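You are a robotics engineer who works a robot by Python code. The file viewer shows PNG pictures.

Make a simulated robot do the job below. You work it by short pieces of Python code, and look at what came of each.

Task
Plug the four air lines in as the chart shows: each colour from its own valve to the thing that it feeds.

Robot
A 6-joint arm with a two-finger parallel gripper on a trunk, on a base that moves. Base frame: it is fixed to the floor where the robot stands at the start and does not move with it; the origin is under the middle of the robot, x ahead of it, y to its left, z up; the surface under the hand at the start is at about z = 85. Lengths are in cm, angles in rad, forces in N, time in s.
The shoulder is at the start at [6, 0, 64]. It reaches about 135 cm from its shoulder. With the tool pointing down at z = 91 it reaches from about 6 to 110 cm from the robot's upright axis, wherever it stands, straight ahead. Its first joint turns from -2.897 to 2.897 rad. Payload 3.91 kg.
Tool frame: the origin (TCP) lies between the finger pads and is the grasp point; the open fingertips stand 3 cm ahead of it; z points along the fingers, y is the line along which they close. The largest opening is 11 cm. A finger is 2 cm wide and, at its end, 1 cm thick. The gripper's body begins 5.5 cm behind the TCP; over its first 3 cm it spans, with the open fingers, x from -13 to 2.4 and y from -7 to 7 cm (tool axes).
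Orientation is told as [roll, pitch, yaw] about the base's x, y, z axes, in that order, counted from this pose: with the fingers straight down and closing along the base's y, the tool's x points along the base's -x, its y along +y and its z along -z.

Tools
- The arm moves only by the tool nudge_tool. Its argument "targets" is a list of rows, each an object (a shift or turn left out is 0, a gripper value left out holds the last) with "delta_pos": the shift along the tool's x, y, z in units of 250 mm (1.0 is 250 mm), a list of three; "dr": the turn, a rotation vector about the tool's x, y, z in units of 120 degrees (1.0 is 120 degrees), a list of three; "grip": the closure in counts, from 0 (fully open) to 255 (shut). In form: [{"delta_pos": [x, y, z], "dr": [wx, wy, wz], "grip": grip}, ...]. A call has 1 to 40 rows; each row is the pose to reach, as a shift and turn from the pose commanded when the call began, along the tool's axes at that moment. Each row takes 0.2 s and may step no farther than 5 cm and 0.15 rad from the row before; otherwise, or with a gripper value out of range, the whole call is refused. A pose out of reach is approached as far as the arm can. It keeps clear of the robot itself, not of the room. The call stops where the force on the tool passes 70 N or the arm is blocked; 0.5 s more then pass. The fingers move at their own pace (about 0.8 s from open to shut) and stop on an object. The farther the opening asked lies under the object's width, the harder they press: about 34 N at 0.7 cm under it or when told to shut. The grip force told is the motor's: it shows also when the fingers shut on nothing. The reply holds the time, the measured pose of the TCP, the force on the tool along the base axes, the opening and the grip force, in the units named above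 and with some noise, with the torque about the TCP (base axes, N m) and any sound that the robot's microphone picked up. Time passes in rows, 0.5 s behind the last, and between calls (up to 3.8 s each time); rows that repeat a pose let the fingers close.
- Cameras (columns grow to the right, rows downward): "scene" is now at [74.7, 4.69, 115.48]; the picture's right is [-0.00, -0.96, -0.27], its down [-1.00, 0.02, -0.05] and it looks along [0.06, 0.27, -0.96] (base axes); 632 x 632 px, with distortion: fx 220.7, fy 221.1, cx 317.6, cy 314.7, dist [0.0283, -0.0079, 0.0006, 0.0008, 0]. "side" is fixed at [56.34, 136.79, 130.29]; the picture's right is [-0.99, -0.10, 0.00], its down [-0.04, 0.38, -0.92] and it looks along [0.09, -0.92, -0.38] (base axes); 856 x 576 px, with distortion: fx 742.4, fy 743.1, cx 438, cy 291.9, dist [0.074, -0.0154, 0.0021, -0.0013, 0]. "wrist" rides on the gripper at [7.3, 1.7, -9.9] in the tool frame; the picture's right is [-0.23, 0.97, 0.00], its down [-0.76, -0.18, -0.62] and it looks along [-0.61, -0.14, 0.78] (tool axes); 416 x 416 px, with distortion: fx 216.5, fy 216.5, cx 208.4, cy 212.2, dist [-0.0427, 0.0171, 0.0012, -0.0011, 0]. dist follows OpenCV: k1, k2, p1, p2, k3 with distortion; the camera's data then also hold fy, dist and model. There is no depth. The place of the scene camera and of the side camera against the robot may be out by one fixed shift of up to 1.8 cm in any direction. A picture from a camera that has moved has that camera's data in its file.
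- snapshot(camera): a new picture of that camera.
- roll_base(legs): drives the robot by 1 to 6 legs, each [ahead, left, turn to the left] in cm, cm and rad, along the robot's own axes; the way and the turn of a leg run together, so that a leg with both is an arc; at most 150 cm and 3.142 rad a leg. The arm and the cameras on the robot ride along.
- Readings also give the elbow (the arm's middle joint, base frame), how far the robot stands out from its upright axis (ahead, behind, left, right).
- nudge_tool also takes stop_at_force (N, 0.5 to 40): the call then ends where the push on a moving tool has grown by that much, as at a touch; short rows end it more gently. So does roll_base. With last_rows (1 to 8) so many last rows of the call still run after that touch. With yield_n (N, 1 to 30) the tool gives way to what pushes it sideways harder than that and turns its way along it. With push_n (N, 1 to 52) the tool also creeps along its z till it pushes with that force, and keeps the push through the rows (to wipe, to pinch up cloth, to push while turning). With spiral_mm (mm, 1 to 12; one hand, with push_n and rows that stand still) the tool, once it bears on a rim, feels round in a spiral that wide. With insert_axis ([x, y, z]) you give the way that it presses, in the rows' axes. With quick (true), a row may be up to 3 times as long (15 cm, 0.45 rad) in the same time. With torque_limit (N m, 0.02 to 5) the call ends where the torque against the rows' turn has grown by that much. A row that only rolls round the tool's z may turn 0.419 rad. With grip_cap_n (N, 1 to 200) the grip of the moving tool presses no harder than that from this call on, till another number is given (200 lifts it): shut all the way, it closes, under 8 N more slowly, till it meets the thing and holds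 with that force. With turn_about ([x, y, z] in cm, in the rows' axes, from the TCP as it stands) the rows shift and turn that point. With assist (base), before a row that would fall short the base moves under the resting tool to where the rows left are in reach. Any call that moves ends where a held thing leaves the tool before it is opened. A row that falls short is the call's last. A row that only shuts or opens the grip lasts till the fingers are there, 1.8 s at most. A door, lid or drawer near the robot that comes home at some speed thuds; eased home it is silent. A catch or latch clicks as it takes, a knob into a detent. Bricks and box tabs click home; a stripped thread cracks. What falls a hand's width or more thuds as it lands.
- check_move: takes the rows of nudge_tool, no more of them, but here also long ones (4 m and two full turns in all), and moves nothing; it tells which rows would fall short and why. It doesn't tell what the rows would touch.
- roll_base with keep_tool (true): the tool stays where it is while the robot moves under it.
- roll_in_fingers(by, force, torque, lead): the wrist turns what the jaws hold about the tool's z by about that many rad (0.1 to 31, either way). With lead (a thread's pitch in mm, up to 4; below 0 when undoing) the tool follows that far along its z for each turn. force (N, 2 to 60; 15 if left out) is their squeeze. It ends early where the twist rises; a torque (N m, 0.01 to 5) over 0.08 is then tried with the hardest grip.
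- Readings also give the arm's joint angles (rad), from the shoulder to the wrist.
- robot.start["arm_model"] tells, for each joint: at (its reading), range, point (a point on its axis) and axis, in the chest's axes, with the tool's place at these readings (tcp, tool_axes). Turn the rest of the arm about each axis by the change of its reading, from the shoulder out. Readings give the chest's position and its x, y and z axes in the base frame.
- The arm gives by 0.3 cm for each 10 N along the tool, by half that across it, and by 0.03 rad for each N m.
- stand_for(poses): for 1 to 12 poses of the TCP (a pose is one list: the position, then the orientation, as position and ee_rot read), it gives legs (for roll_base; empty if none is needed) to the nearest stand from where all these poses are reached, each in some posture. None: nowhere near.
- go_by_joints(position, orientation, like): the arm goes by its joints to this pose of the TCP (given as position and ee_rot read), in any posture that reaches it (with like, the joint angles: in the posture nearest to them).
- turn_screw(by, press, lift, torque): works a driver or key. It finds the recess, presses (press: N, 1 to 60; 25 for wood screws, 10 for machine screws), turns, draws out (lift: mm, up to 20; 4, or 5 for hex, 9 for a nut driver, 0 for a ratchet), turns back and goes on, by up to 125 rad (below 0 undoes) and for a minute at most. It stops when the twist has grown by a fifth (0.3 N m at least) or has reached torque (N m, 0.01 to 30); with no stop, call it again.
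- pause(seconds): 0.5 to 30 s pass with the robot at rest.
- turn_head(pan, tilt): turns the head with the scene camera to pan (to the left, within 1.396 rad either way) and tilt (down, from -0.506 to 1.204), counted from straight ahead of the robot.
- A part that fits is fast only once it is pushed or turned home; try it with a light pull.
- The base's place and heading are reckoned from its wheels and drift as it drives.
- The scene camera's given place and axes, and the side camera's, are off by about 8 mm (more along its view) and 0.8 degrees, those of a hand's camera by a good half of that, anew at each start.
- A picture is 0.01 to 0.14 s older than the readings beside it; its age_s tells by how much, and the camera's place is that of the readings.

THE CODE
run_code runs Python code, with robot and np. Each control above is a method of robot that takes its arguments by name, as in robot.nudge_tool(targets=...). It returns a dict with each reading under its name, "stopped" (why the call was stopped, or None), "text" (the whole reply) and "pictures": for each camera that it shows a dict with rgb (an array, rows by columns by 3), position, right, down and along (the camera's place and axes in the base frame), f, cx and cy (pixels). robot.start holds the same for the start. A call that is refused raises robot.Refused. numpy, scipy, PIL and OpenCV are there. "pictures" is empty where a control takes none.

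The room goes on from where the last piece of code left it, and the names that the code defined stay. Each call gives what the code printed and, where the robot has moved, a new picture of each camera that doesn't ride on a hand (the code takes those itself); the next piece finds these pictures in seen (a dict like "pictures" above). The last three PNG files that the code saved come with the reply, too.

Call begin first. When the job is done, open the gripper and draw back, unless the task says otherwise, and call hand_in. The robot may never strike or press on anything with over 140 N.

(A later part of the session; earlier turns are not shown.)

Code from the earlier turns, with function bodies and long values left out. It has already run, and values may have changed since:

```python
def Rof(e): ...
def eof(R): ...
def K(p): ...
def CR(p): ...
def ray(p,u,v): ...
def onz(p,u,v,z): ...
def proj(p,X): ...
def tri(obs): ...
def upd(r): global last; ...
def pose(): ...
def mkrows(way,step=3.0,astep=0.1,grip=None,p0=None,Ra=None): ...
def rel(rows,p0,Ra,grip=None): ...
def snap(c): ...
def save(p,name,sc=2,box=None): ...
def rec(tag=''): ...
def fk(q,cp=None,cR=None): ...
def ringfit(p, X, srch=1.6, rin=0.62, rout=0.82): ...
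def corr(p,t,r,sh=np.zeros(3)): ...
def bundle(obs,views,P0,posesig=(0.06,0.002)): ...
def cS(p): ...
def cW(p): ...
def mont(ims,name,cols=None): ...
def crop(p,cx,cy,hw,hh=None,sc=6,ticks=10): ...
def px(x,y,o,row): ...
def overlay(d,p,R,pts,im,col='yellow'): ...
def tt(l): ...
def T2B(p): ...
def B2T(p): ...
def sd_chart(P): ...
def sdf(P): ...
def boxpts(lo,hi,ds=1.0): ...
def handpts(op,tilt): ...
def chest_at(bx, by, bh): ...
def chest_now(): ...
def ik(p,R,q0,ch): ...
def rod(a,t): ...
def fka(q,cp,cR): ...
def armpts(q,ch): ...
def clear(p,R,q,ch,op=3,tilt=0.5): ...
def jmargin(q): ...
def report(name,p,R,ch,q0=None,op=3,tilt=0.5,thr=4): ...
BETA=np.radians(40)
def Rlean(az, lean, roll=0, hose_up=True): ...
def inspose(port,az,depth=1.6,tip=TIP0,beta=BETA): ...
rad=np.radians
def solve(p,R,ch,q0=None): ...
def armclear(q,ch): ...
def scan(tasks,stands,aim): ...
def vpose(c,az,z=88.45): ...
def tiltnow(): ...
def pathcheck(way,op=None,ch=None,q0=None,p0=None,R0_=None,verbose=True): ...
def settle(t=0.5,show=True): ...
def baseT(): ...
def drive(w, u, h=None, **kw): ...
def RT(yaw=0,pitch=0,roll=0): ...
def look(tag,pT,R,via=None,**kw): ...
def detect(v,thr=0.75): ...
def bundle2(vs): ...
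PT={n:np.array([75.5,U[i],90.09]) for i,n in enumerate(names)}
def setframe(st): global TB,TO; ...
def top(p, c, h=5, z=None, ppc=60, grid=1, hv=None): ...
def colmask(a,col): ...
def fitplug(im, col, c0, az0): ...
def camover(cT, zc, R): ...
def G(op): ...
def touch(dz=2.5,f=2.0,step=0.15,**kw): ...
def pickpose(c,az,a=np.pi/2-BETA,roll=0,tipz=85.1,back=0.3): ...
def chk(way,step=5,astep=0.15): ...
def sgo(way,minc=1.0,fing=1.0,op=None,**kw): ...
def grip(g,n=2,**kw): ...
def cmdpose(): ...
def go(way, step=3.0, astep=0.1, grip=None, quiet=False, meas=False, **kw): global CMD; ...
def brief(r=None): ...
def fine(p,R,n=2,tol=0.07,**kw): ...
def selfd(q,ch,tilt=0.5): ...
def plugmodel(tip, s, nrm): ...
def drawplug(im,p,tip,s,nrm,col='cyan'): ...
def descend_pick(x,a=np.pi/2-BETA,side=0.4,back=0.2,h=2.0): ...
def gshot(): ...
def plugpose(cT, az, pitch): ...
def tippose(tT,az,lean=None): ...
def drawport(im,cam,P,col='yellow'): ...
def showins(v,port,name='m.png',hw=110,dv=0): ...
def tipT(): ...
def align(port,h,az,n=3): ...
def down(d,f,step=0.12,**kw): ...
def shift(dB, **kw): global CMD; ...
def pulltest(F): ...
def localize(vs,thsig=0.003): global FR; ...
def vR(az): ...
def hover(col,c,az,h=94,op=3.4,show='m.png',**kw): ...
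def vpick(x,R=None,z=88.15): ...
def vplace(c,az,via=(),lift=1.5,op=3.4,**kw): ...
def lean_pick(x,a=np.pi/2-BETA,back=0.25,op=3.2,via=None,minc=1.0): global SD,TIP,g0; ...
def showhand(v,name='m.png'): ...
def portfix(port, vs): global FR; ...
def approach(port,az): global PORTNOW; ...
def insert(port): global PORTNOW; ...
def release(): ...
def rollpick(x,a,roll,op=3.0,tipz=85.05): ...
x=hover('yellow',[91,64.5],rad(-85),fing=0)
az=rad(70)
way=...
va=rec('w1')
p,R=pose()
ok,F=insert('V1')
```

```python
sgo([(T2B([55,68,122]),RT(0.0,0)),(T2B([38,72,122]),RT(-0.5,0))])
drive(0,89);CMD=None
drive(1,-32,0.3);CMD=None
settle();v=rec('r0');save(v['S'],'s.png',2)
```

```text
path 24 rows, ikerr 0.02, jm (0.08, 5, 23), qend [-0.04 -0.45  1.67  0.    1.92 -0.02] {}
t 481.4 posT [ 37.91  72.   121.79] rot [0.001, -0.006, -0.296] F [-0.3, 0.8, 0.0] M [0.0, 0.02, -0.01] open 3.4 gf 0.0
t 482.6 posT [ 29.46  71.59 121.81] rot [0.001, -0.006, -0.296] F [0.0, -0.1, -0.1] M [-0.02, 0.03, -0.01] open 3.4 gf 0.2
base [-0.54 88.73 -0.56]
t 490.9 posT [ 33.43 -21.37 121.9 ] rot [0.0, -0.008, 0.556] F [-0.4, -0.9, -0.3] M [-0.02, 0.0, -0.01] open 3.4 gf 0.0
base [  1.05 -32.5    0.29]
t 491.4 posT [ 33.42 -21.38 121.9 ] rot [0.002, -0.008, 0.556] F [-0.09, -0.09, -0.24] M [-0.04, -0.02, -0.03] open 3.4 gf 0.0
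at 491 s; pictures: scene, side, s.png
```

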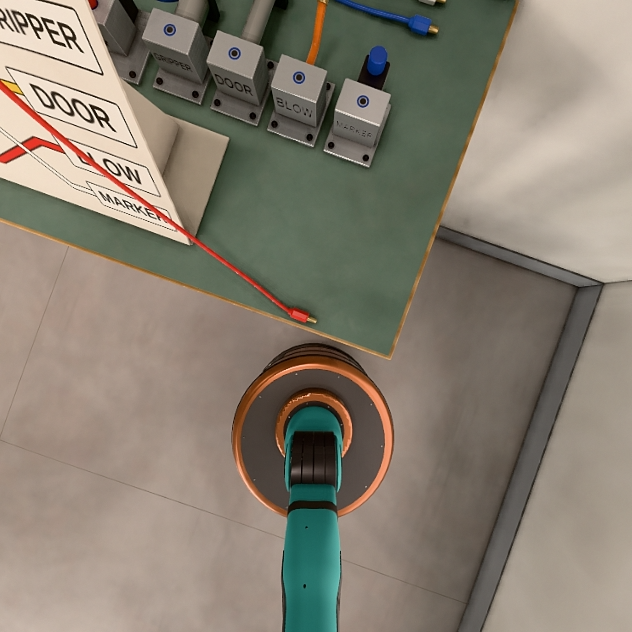

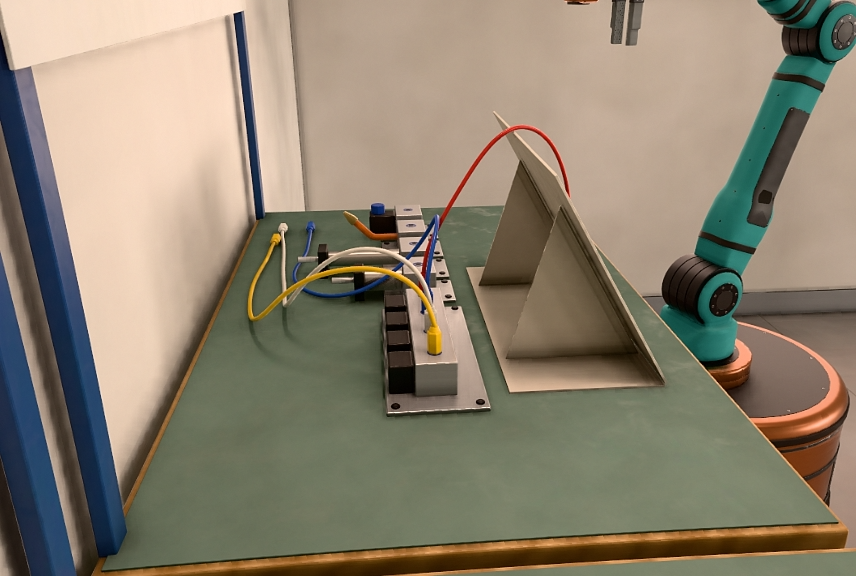

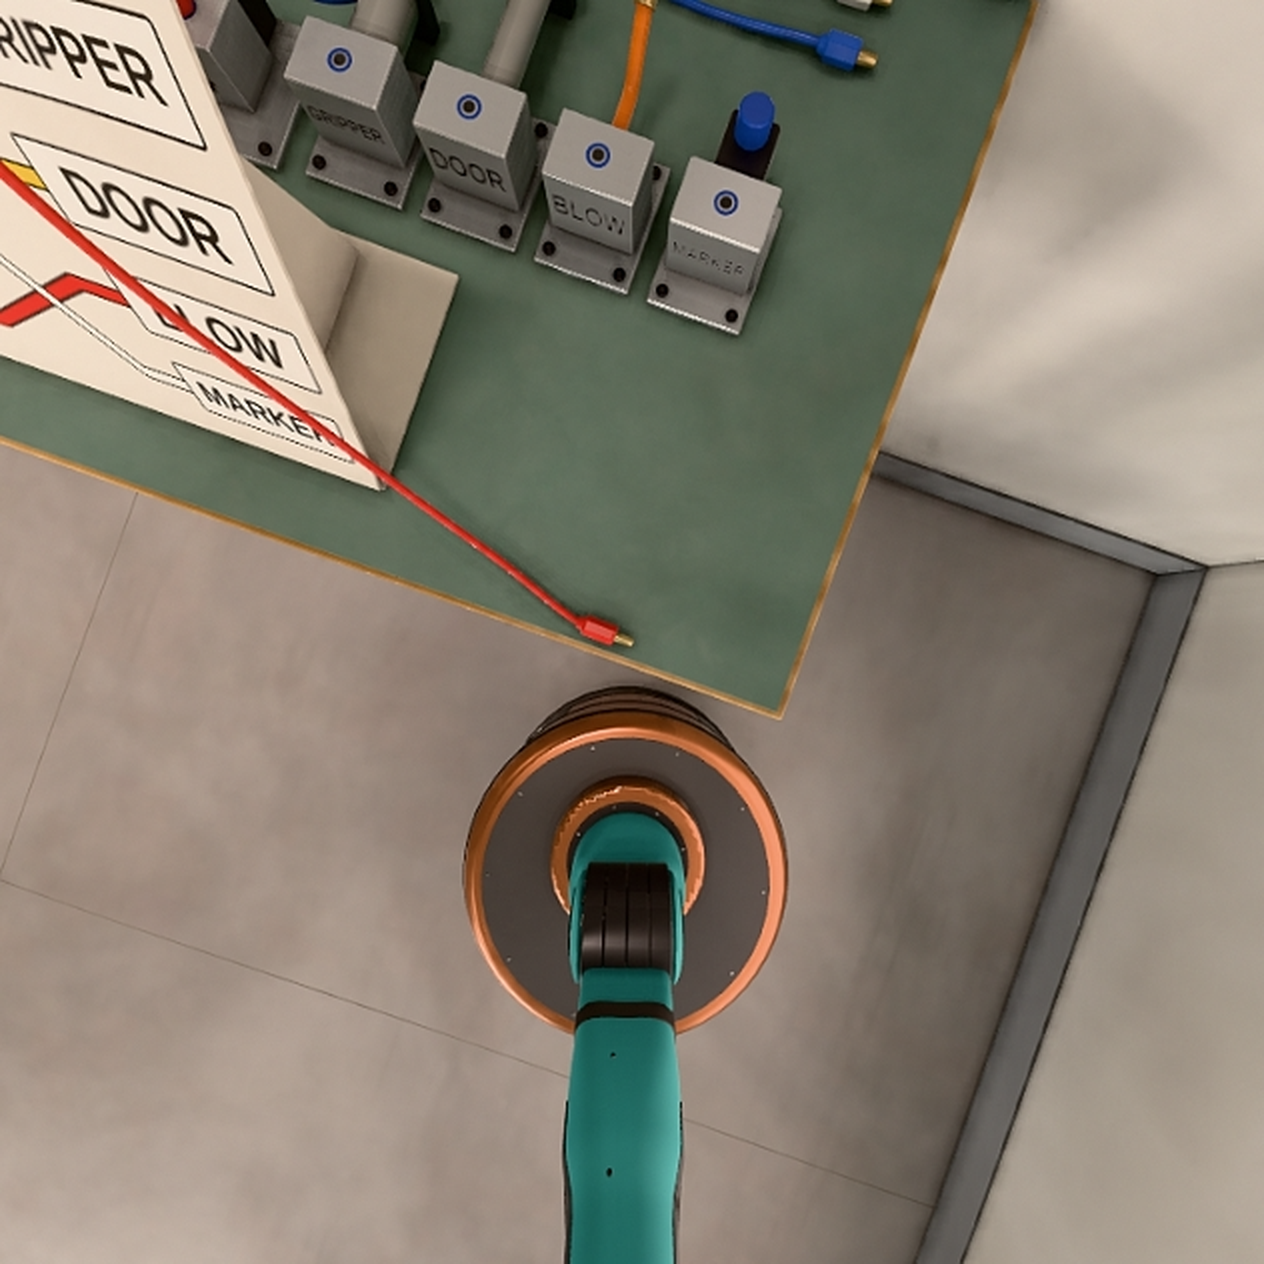

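```python
s=cS(v['S'])
for n,uv in zip(['GRIPPER','DOOR','BLOW','MARKER'],[(339,60),(468,107),(597,155),(726,203)]): print(n,B2T(onz(s,uv[0]/2-.25,uv[1]/2-.25,90.09))-PT[n])
localize([v],thsig=0.02)
va=look('r1',[64,-14,114],RT(0,0),via=[(T2B([50,-18,120]),RT(0,0))]);localize([v,va],thsig=0.02)
vb=look('r2',[79,-8,114],RT(0,0));localize([v,va,vb],thsig=0.02)
print(np.array(baseT()))
save(vb['S'],'s.png',2);top(cS(vb['S']),[90,8],36,hv=19,ppc=20,grid=5).save('m.png')
```

```text
GRIPPER [-0.41  1.18 -0.  ]
DOOR [-0.37  1.26 -0.  ]
BLOW [-0.32  1.29 -0.  ]
MARKER [-0.29  1.23 -0.  ]
localize n 4 rms px 0.14 V4 moved [-0.63  1.13  0.  ] theta 0.2018
path 23 rows, ikerr 0.02, jm (0.11, 5, 0), qend [-0.01  0.03  1.42 -0.    1.69  0.3 ] {}
t 495.0 posT [ 64.08 -13.96 113.65] rot [-0.001, 0.001, 0.2] F [0.22, 0.09, 0.09] M [0.01, 0.04, -0.01] open 3.4 gf 0.0
localize n 12 rms px 0.35 V4 moved [ 0.07 -0.    0.  ] theta 0.2006
path 11 rows, ikerr 0.00, jm (0.23, 5, 10), qend [-0.03  0.33  1.03 -0.    1.78  0.32] {}
t 497.4 posT [ 78.98  -7.88 113.94] rot [-0.001, 0.001, 0.2] F [0.14, 0.11, 0.13] M [0.03, 0.01, 0.01] open 3.4 gf 0.1
localize n 20 rms px 0.43 V4 moved [0.01 0.04 0.  ] theta 0.2001
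[  1.28 -33.64   0.29]
at 497 s; pictures: scene, side, s.png, m.png
```

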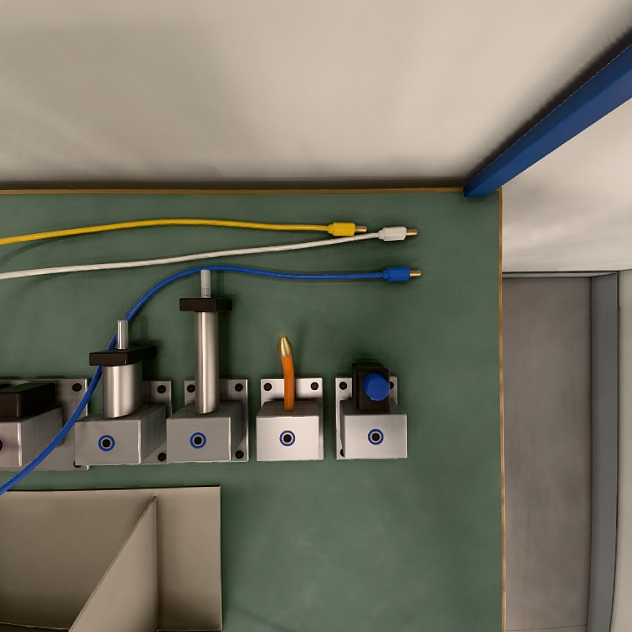

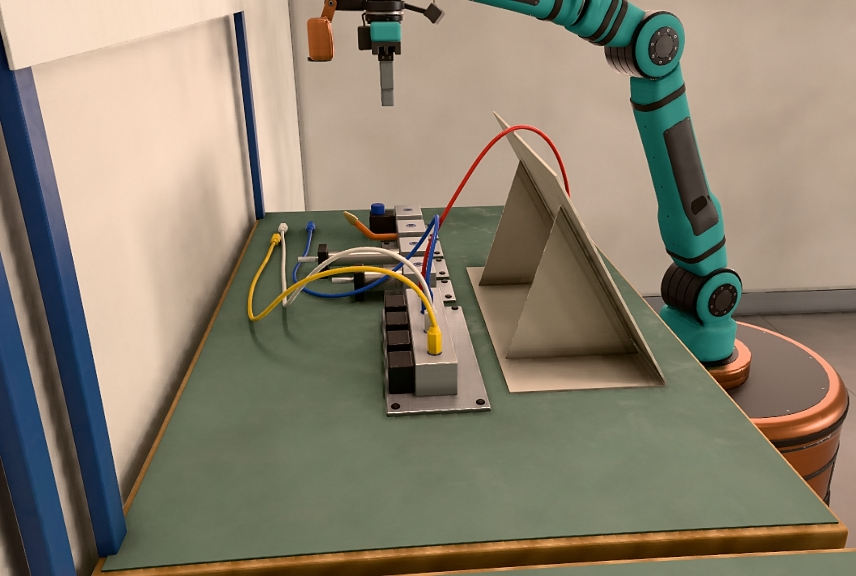

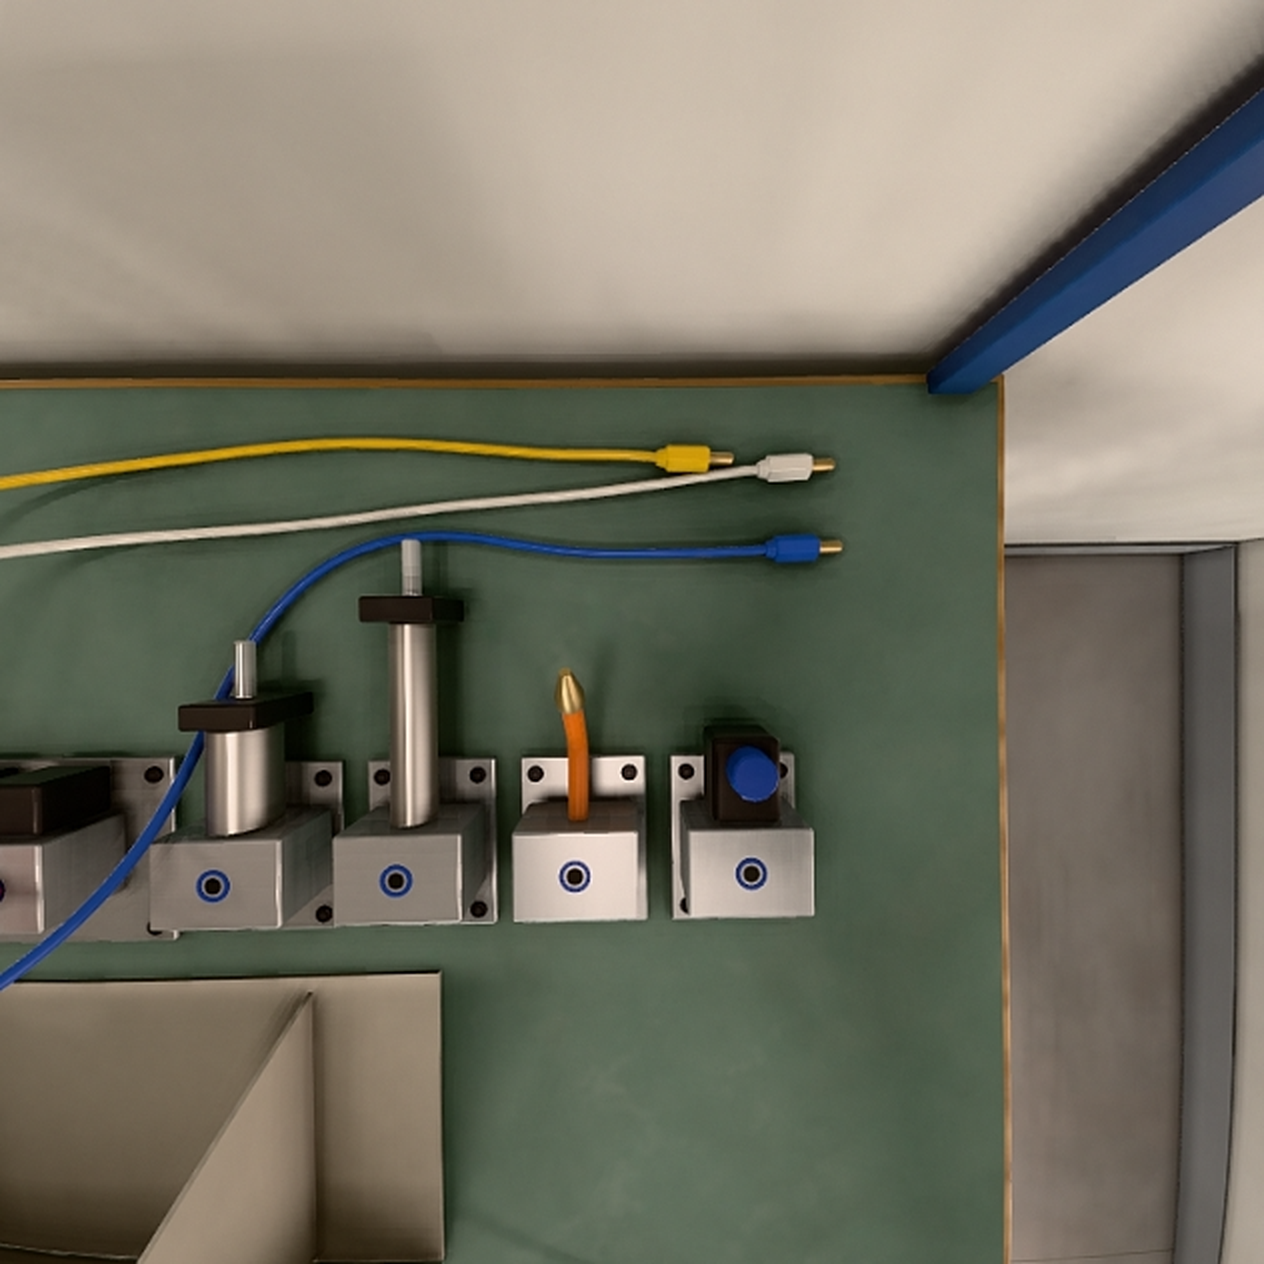

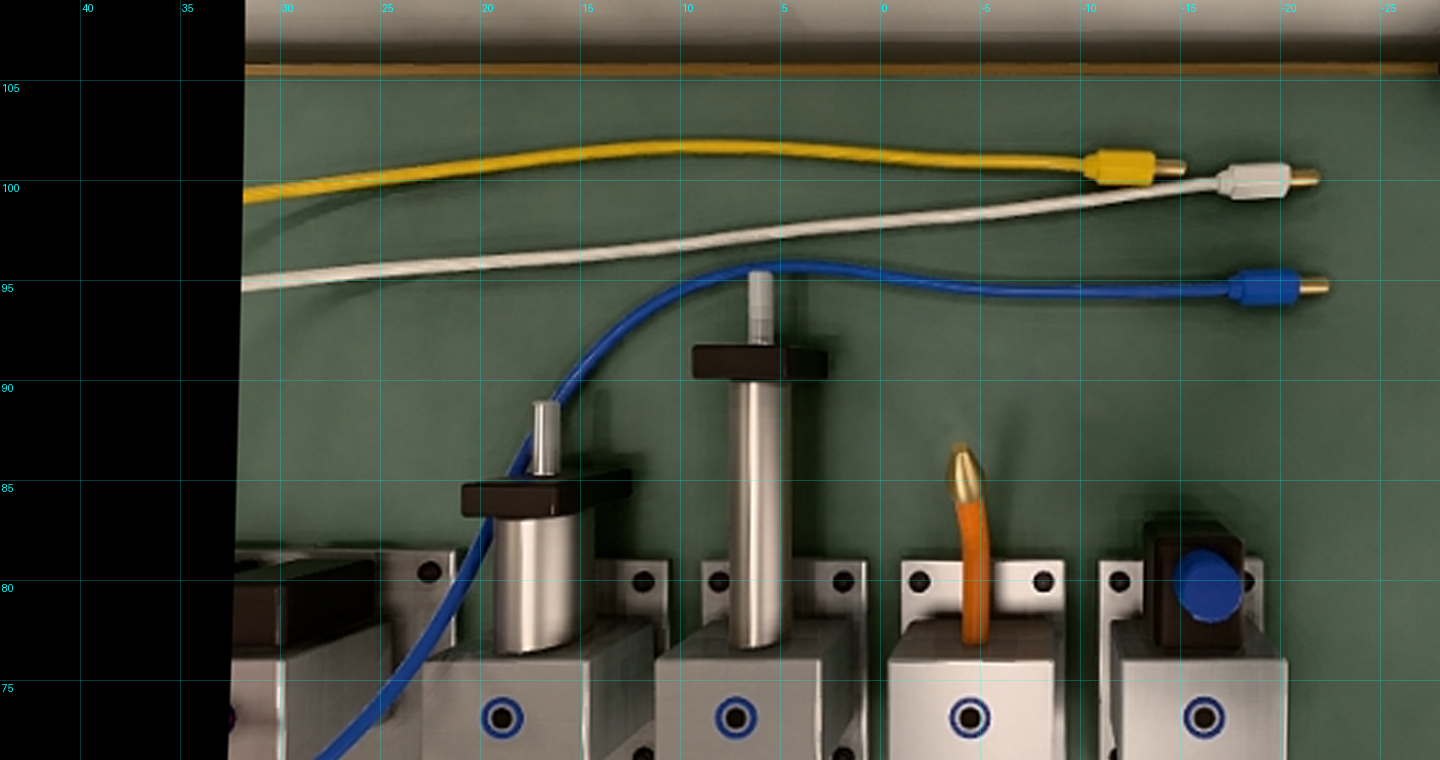

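```python
upd(robot.turn_head(pan=0,tilt=0.5))
sgo([(T2B([86,-19,104]),RT(-0.9,0)),(T2B([92,-18,98]),vR(np.pi/2))],grip=G(3.2))
x=hover('blue',[94.7,-19.5],np.pi/2,op=3.2)
```

```text
path 27 rows, ikerr 0.01, jm (0.24, 5, 0), qend [0.13 0.48 1.1  0.   1.56 1.73] {}
t 503.2 posT [ 91.98 -18.19  97.82] rot [-0.004, -0.001, -1.371] F [0.5, -1.1, -0.2] M [-0.01, -0.05, -0.01] open 3.17 gf 0.0
path 4 rows, ikerr 0.01, jm (0.46, 5, 0), qend [ 0.13  0.53  1.09 -0.    1.52  1.73] {}
t 504.2 posT [ 94.74 -17.79  93.89] rot [0.001, 0.002, -1.372] F [1.0, 0.1, -0.3] M [0.0, 0.01, -0.04] open 3.17 gf 0.1
blue [ 94.62 -19.27] az deg 92.11932276414403
at 505 s; pictures: scene, side, m.png
```

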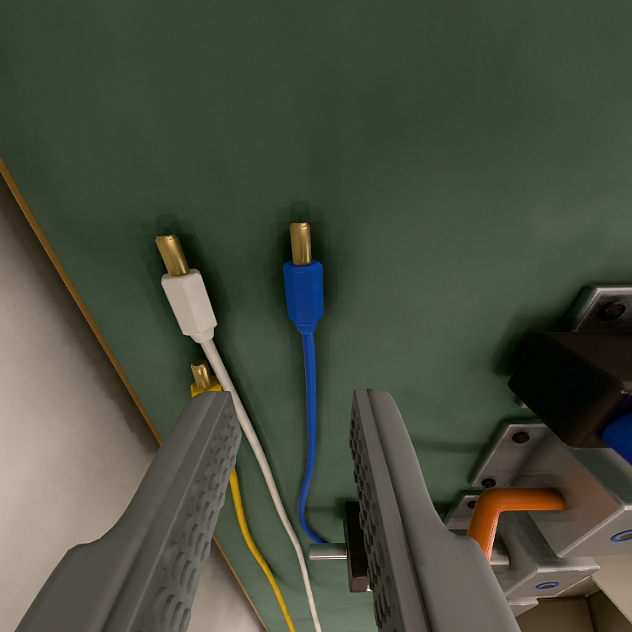

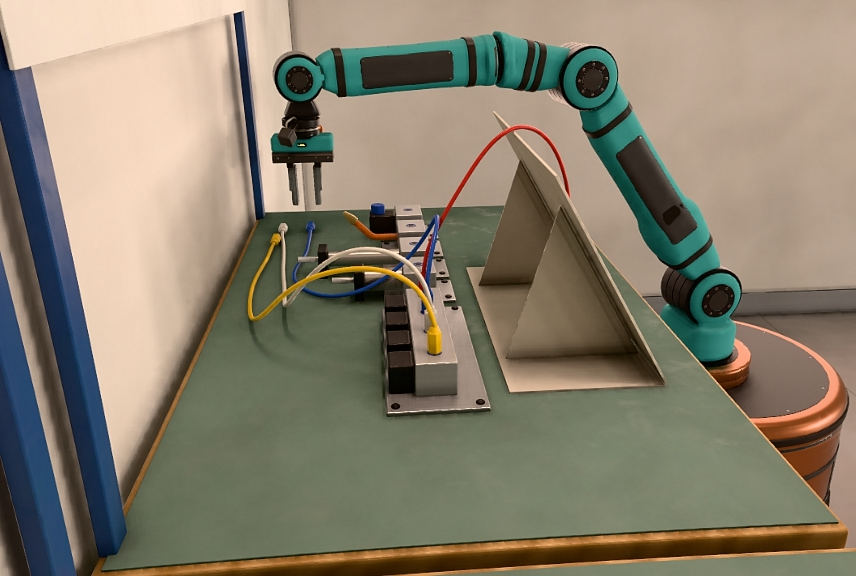

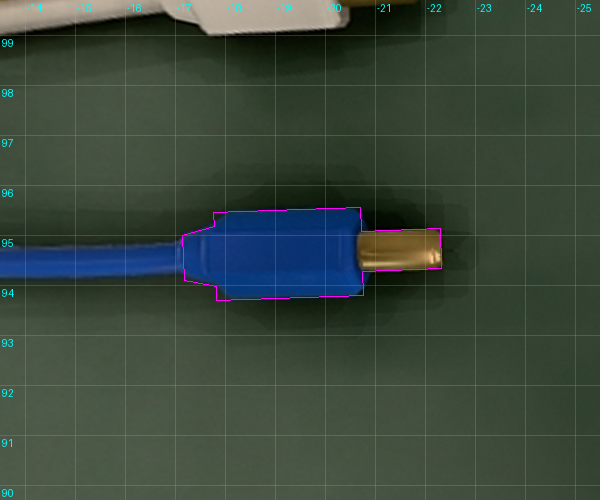

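```python
PORTNOW='GRIPPER'
lean_pick(x)
showhand(rec('g1'))
```

```text
path 18 rows, ikerr 0.01, jm (0.35, 5, 15), qend [-0.04  0.61  1.21 -0.83  1.63  1.95] {'finger': (-0.0, 'table', 17), 'carrier': (3.4, 'table', 17), 'body': (2.0, 'nozzle', 16), 'wcam': (1.6, 'table', 17), 'flange': (2.7, 'nozzle', 17), 'wrist': (3.6, 'nozzle', 17), 'fore': (3.9, 'nozzle', 17)}
t 512.8 posT [ 94.46 -17.26  87.64] rot [0.0, -0.872, -1.336] F [0.3, 0.2, 2.2] M [-0.06, -0.04, 0.01] open 3.17 gf 0.0
    ["stopped in row 13: the force on the tool changed by as much as was asked; the commanded pose now lies on the row's line, as far along as the tool got"]
tip-port [ 19.14 -37.13  -4.35] F [ 0.42 -0.43  2.02] M [-0.07, -0.03, -0.04] open 3.17 []
corner z 84.94 off planned (tool y, along hose) -0.08 0.11
t 515.4 posT [ 94.45 -17.27  87.64] rot [-0.001, -0.877, -1.331] F [0.47, 0.35, 1.98] M [0.02, 0.0, 0.02] open 1.63 gf 10.5
t 515.9 posT [ 94.45 -17.28  87.64] rot [-0.001, -0.877, -1.331] F [0.09, 0.9, 1.65] M [-0.04, 0.0, 0.0] open 1.59 gf 20.4
TIP [-1.82  0.    5.06] SD [-0.64  0.    0.77]
t 517.6 posT [ 94.37 -17.44  89.7 ] rot [-0.003, -0.877, -1.331] F [0.4, -0.6, -0.3] M [0.06, 0.04, 0.03] open 1.59 gf 20.1
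t 518.1 posT [ 94.37 -17.44  89.69] rot [-0.003, -0.877, -1.329] F [-0.16, -0.14, 0.02] M [0.04, -0.02, 0.0] open 1.59 gf 20.4
at 518 s; pictures: scene, side, m.png
```

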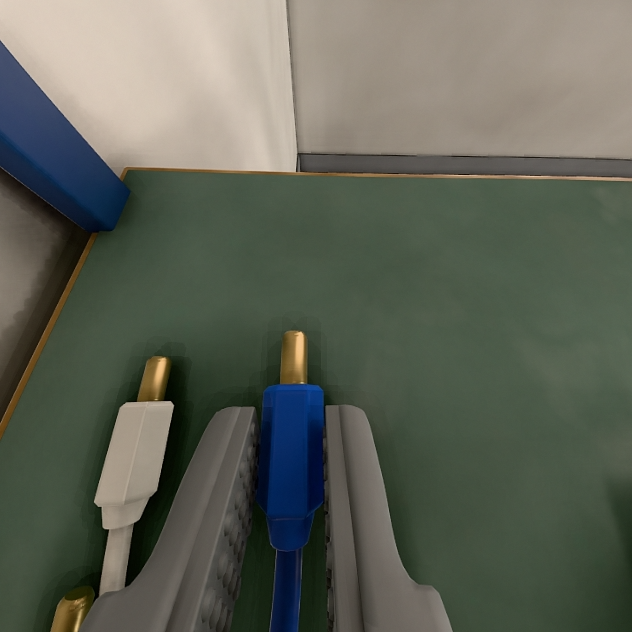

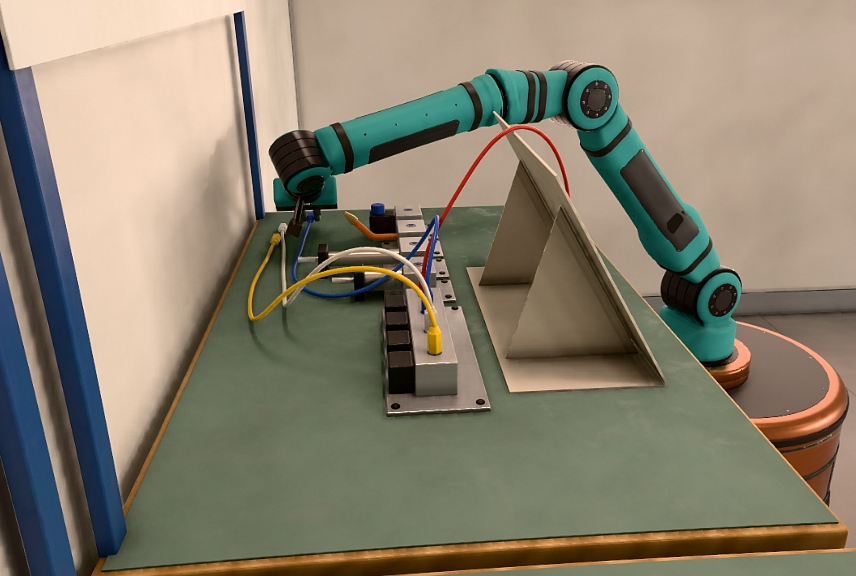

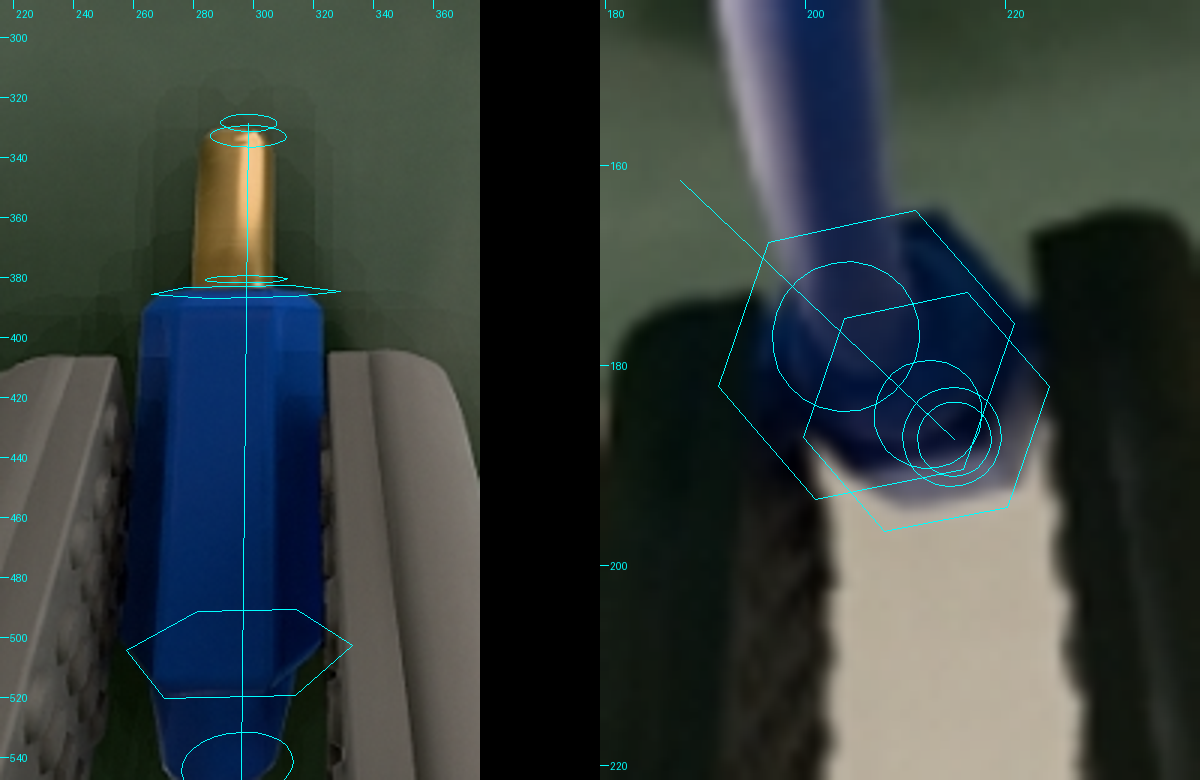

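```python
TIP=np.array([-1.74,0.04,5.03]);SD=np.array([-np.sin(BETA),0,np.cos(BETA)])
way=[plugpose([97,-16.5,91],rad(-90),rad(-35)),plugpose([97.5,-13,96],rad(-90),rad(-10)),plugpose([97,-8,102],rad(-90),rad(15))]
sgo(way,step=1.2,astep=0.06);settle(0.5)
save(snap('wrist'),'w.png',2);save(snap('side'),'d.png',4,(240,100,560,380))
```

```text
path 21 rows, ikerr 0.00, jm (0.28, 5, 16), qend [0.1  0.63 0.73 0.26 1.72 1.81] {'finger': (2.6, 'table', 0), 'body': (2.9, 'nozzle', 0), 'wrist': (0.5, 'sign', 18), 'fore': (2.0, 'sign', 18)}
Traceback (most recent call last):
  File "code70", line 4, in <module>
    sgo(way,step=1.2,astep=0.06);settle(0.5)
    ~~~^^^^^^^^^^^^^^^^^^^^^^^^^
  File "code28", line 11, in sgo
    if bad or jm[0]<0.02 or em>0.3 or 'every row is in reach' not in t: raise RuntimeError(f'unsafe {bad} {jm} {em} {t}')
                                                                        ^^^^^^^^^^^^^^^^^^^^^^^^^^^^^^^^^^^^^^^^^^^^^^^^^
RuntimeError: unsafe [('wrist', (0.5, 'sign', 18))] (0.28, 5, 16) 9.58967790169913e-05 every row is in reach
at 518 s; pictures: scene, side
```

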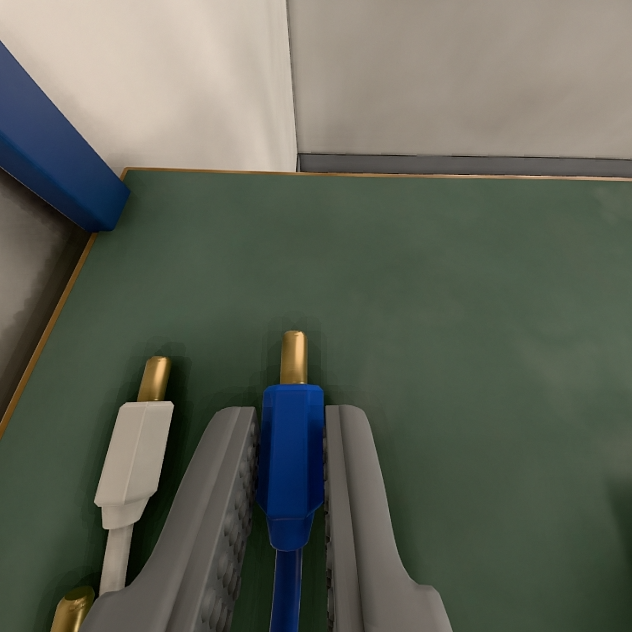

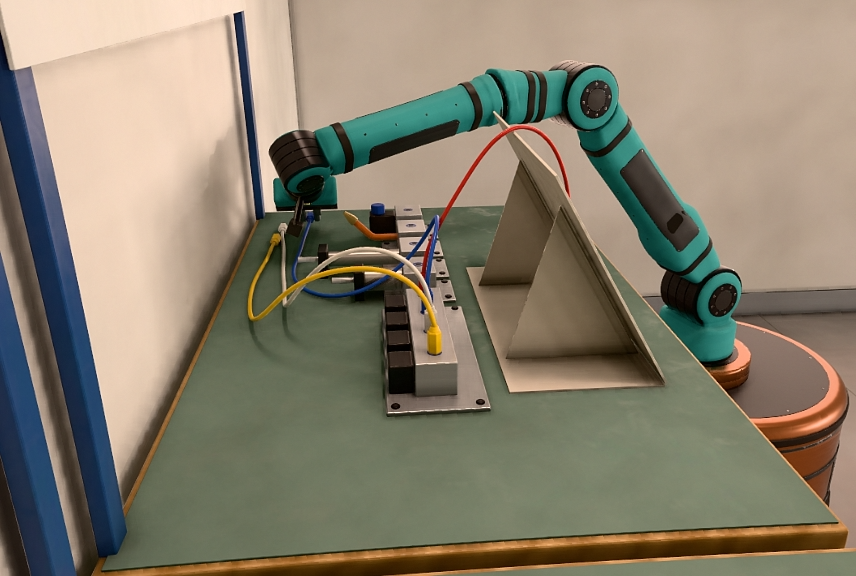

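```python
way=[plugpose([96.5,-16.5,90.5],rad(-94),rad(-35)),plugpose([97,-13,95],rad(-98),rad(-12)),plugpose([95,-9,101],rad(-102),rad(15))]
sgo(way,step=1.2,astep=0.06,minc=1.5);settle(0.5)
save(snap('wrist'),'w.png',2);save(snap('side'),'d.png',4,(240,100,560,380))
```

```text
path 20 rows, ikerr 0.00, jm (0.27, 5, 4), qend [0.1  0.54 0.92 0.24 1.58 1.98] {'finger': (2.5, 'table', 0), 'body': (2.8, 'nozzle', 0), 'wrist': (2.4, 'sign', 13), 'fore': (3.9, 'sign', 13)}
t 522.8 posT [ 94.93 -10.01 103.6 ] rot [-0.001, 0.263, -1.581] F [0.5, -0.4, 0.4] M [-0.06, 0.0, -0.01] open 1.59 gf 19.9
t 523.3 posT [ 94.92 -10.01 103.62] rot [-0.001, 0.263, -1.581] F [0.39, -0.11, -0.62] M [-0.05, 0.0, -0.01] open 1.59 gf 20.3
at 523 s; pictures: scene, side, w.png, d.png
```

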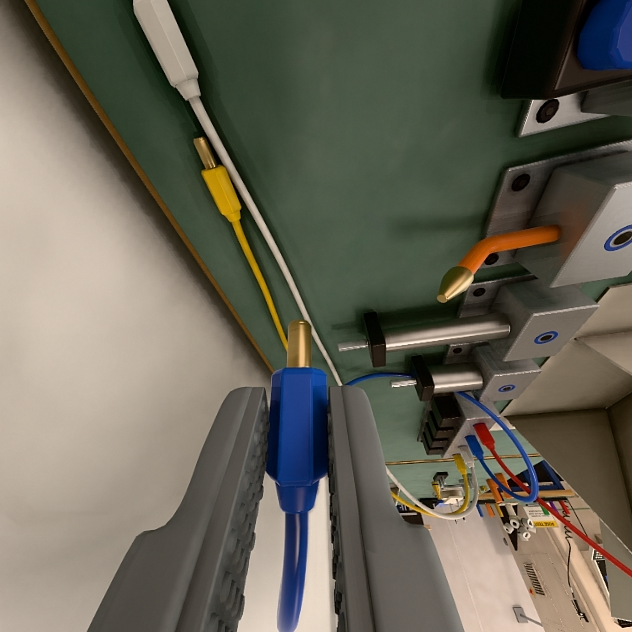

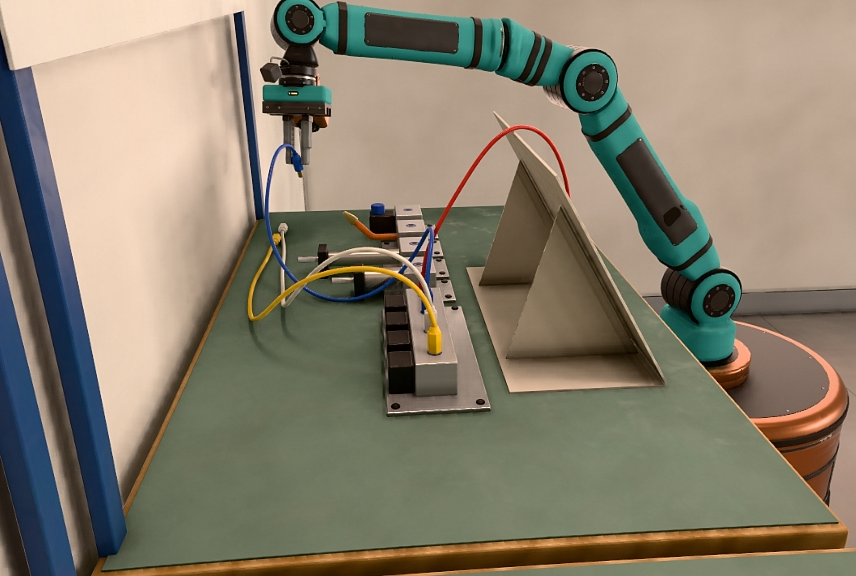

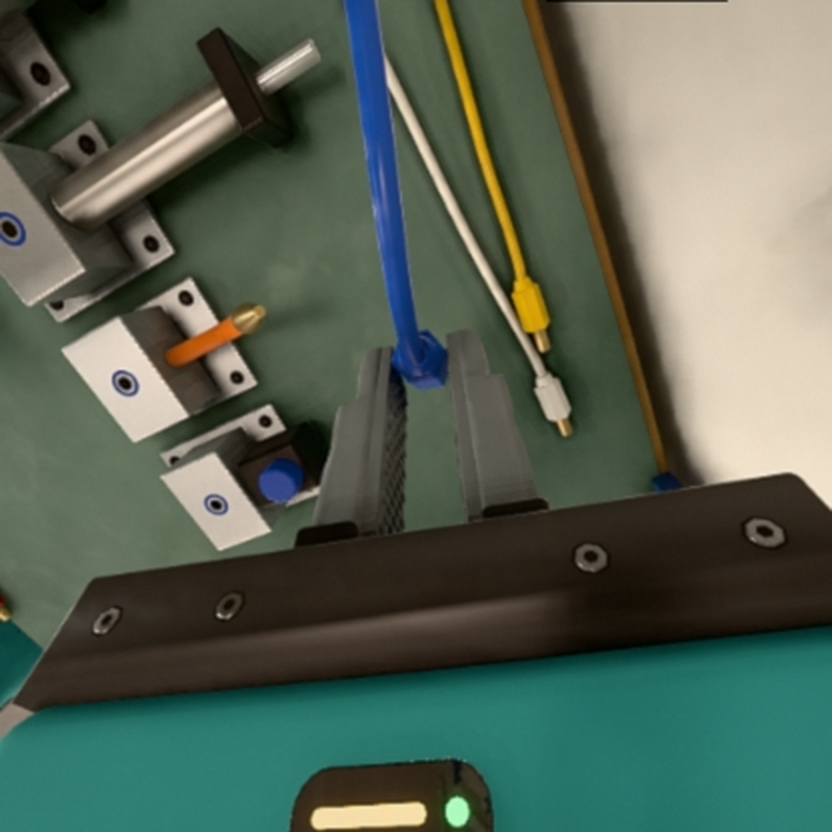

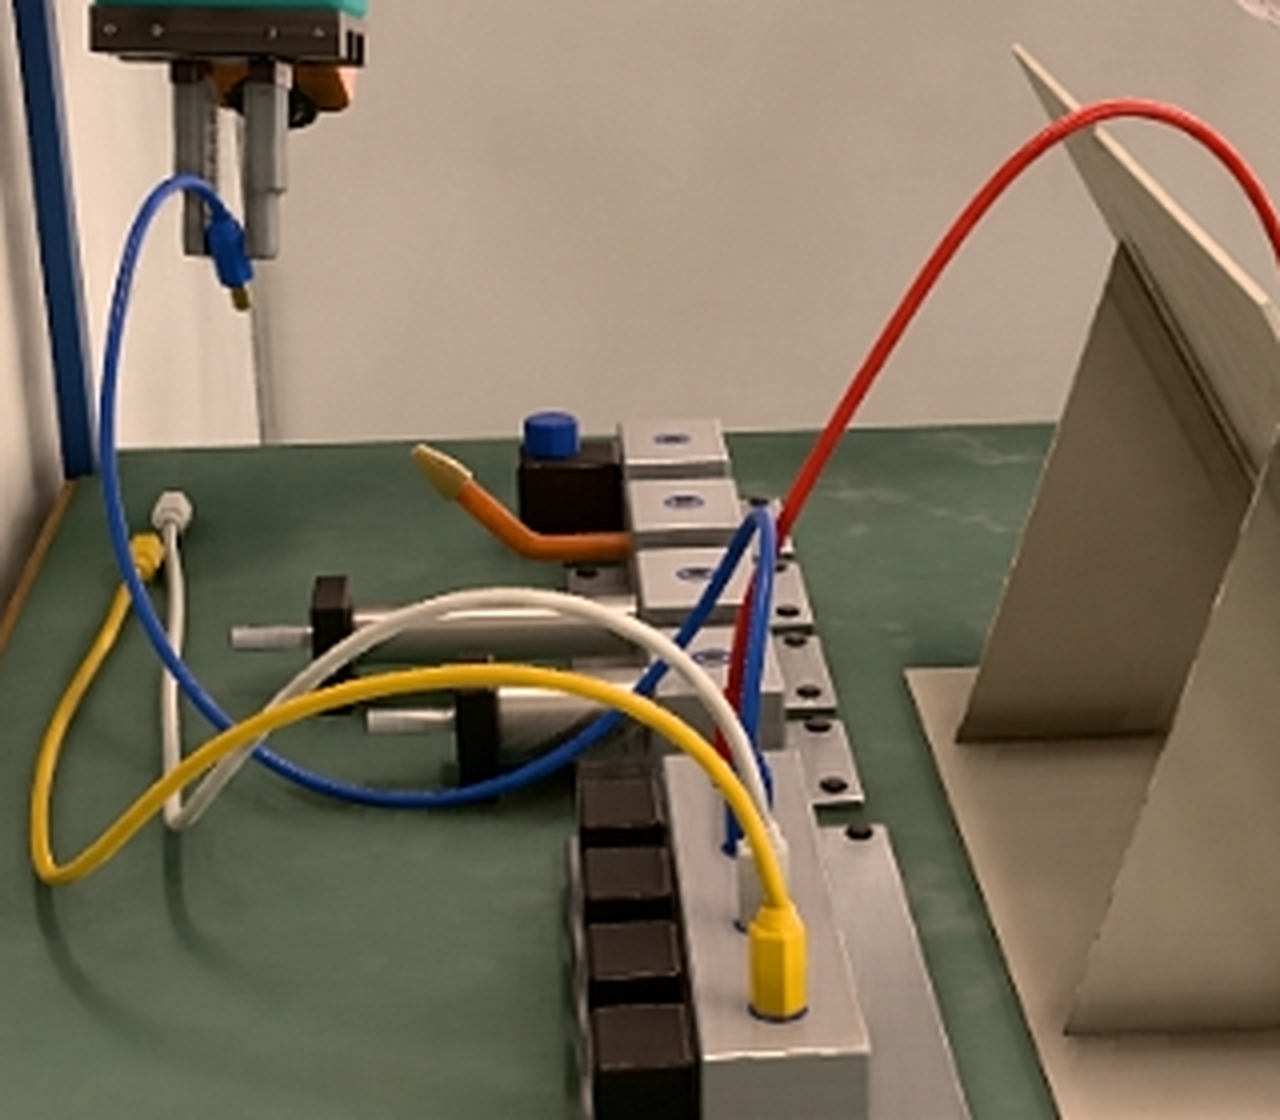

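```python
az=rad(-101)
way=[tippose([88,-6,109],rad(-105),rad(35)),tippose([84,2,114],rad(-108)),tippose([80,12,112],rad(-105))]
way2=[tippose([76.5,14.9,102],az),tippose([75.5,14.9,97],az)]
pathcheck(way+way2+[tippose([75.5,14.9,88.5],az)])
sgo(way,step=1.2,astep=0.06,minc=1.5);settle(0.5);save(snap('side'),'d.png',3,(240,0,600,380))
```

```text
path 42 rows, ikerr 0.02, jm (0.43, 5, 0), qend [-0.16  0.25  1.61  0.69  0.94  1.9 ] {'finger': (0.3, 'bGRIPPER', 41), 'body': (3.4, 'chart', 41), 'head': (0.9, 'bDOOR', 41), 'wrist': (3.9, 'chart', 41), 'fore': (3.0, 'chart', 41)}
path 24 rows, ikerr 0.02, jm (0.43, 5, 0), qend [-0.11  0.29  1.11  0.55  1.3   2.2 ] {}
t 529.8 posT [ 79.27  10.22 116.93] rot [0.003, 0.698, -1.631] F [-0.2, 0.9, -0.4] M [0.0, 0.04, -0.03] open 1.59 gf 20.0
t 530.3 posT [ 79.29  10.2  116.93] rot [0.003, 0.698, -1.631] F [0.05, 0.12, -0.22] M [0.04, 0.04, 0.03] open 1.59 gf 20.1
at 530 s; pictures: scene, side, d.png
```

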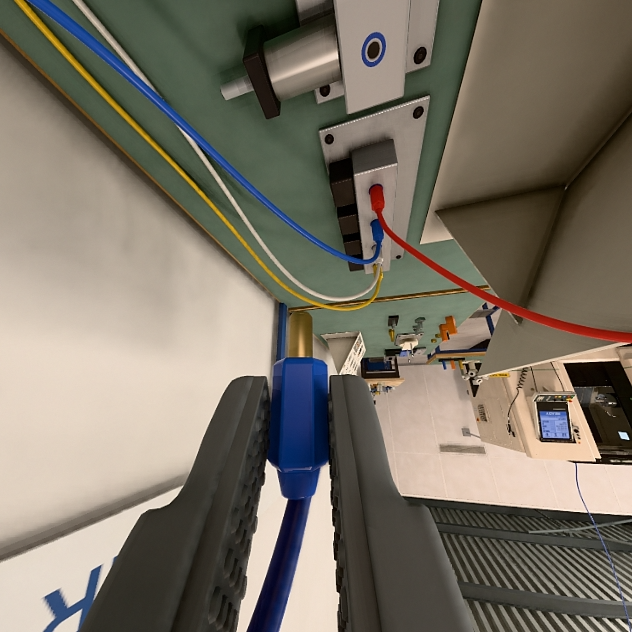

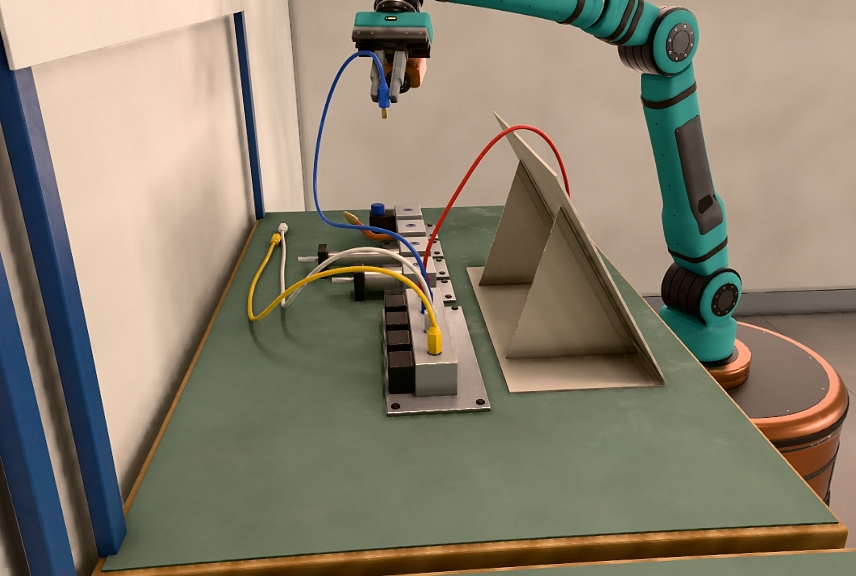

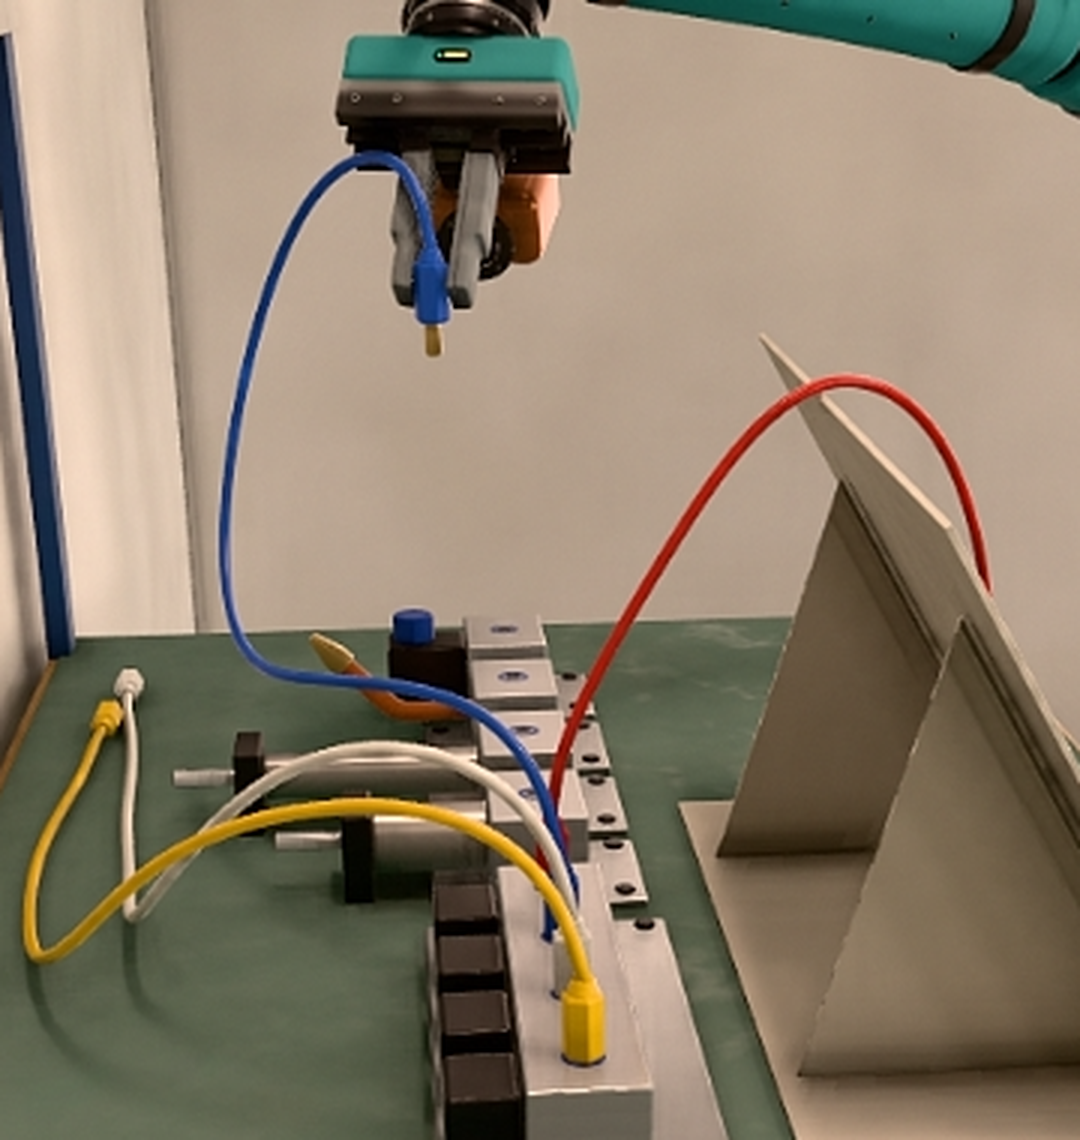

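```python
sgo(way2,step=1.2,astep=0.06,minc=1.5);settle(0.5)
approach('GRIPPER',az)
```

```text
path 12 rows, ikerr 0.02, jm (0.73, 5, 0), qend [-0.16  0.23  1.48  0.63  1.06  2.  ] {}
t 533.8 posT [ 74.99  13.05 102.05] rot [0.008, 0.697, -1.562] F [0.6, -0.1, -0.3] M [0.01, 0.02, 0.01] open 1.59 gf 20.1
t 534.3 posT [ 75.01  13.05 102.06] rot [0.006, 0.697, -1.562] F [-0.18, -0.14, 0.04] M [-0.01, 0.01, 0.0] open 1.59 gf 20.0
path 2 rows, ikerr 0.01, jm (0.96, 5, 0), qend [-0.16  0.23  1.51  0.64  1.04  1.98] {}
path 2 rows, ikerr 0.01, jm (0.99, 5, 0), qend [-0.16  0.24  1.54  0.65  1.01  1.96] {'head': (3.8, 'chart', 1), 'fore': (3.7, 'chart', 1)}
ring 0.94 [-0.05 -0.08  0.  ]
ring 0.94 [-0.05 -0.09  0.  ]
tip - port [-0.02  0.02  0.42] axis [-0.  0. -1.]
at 540 s; pictures: scene, side, m.png
```

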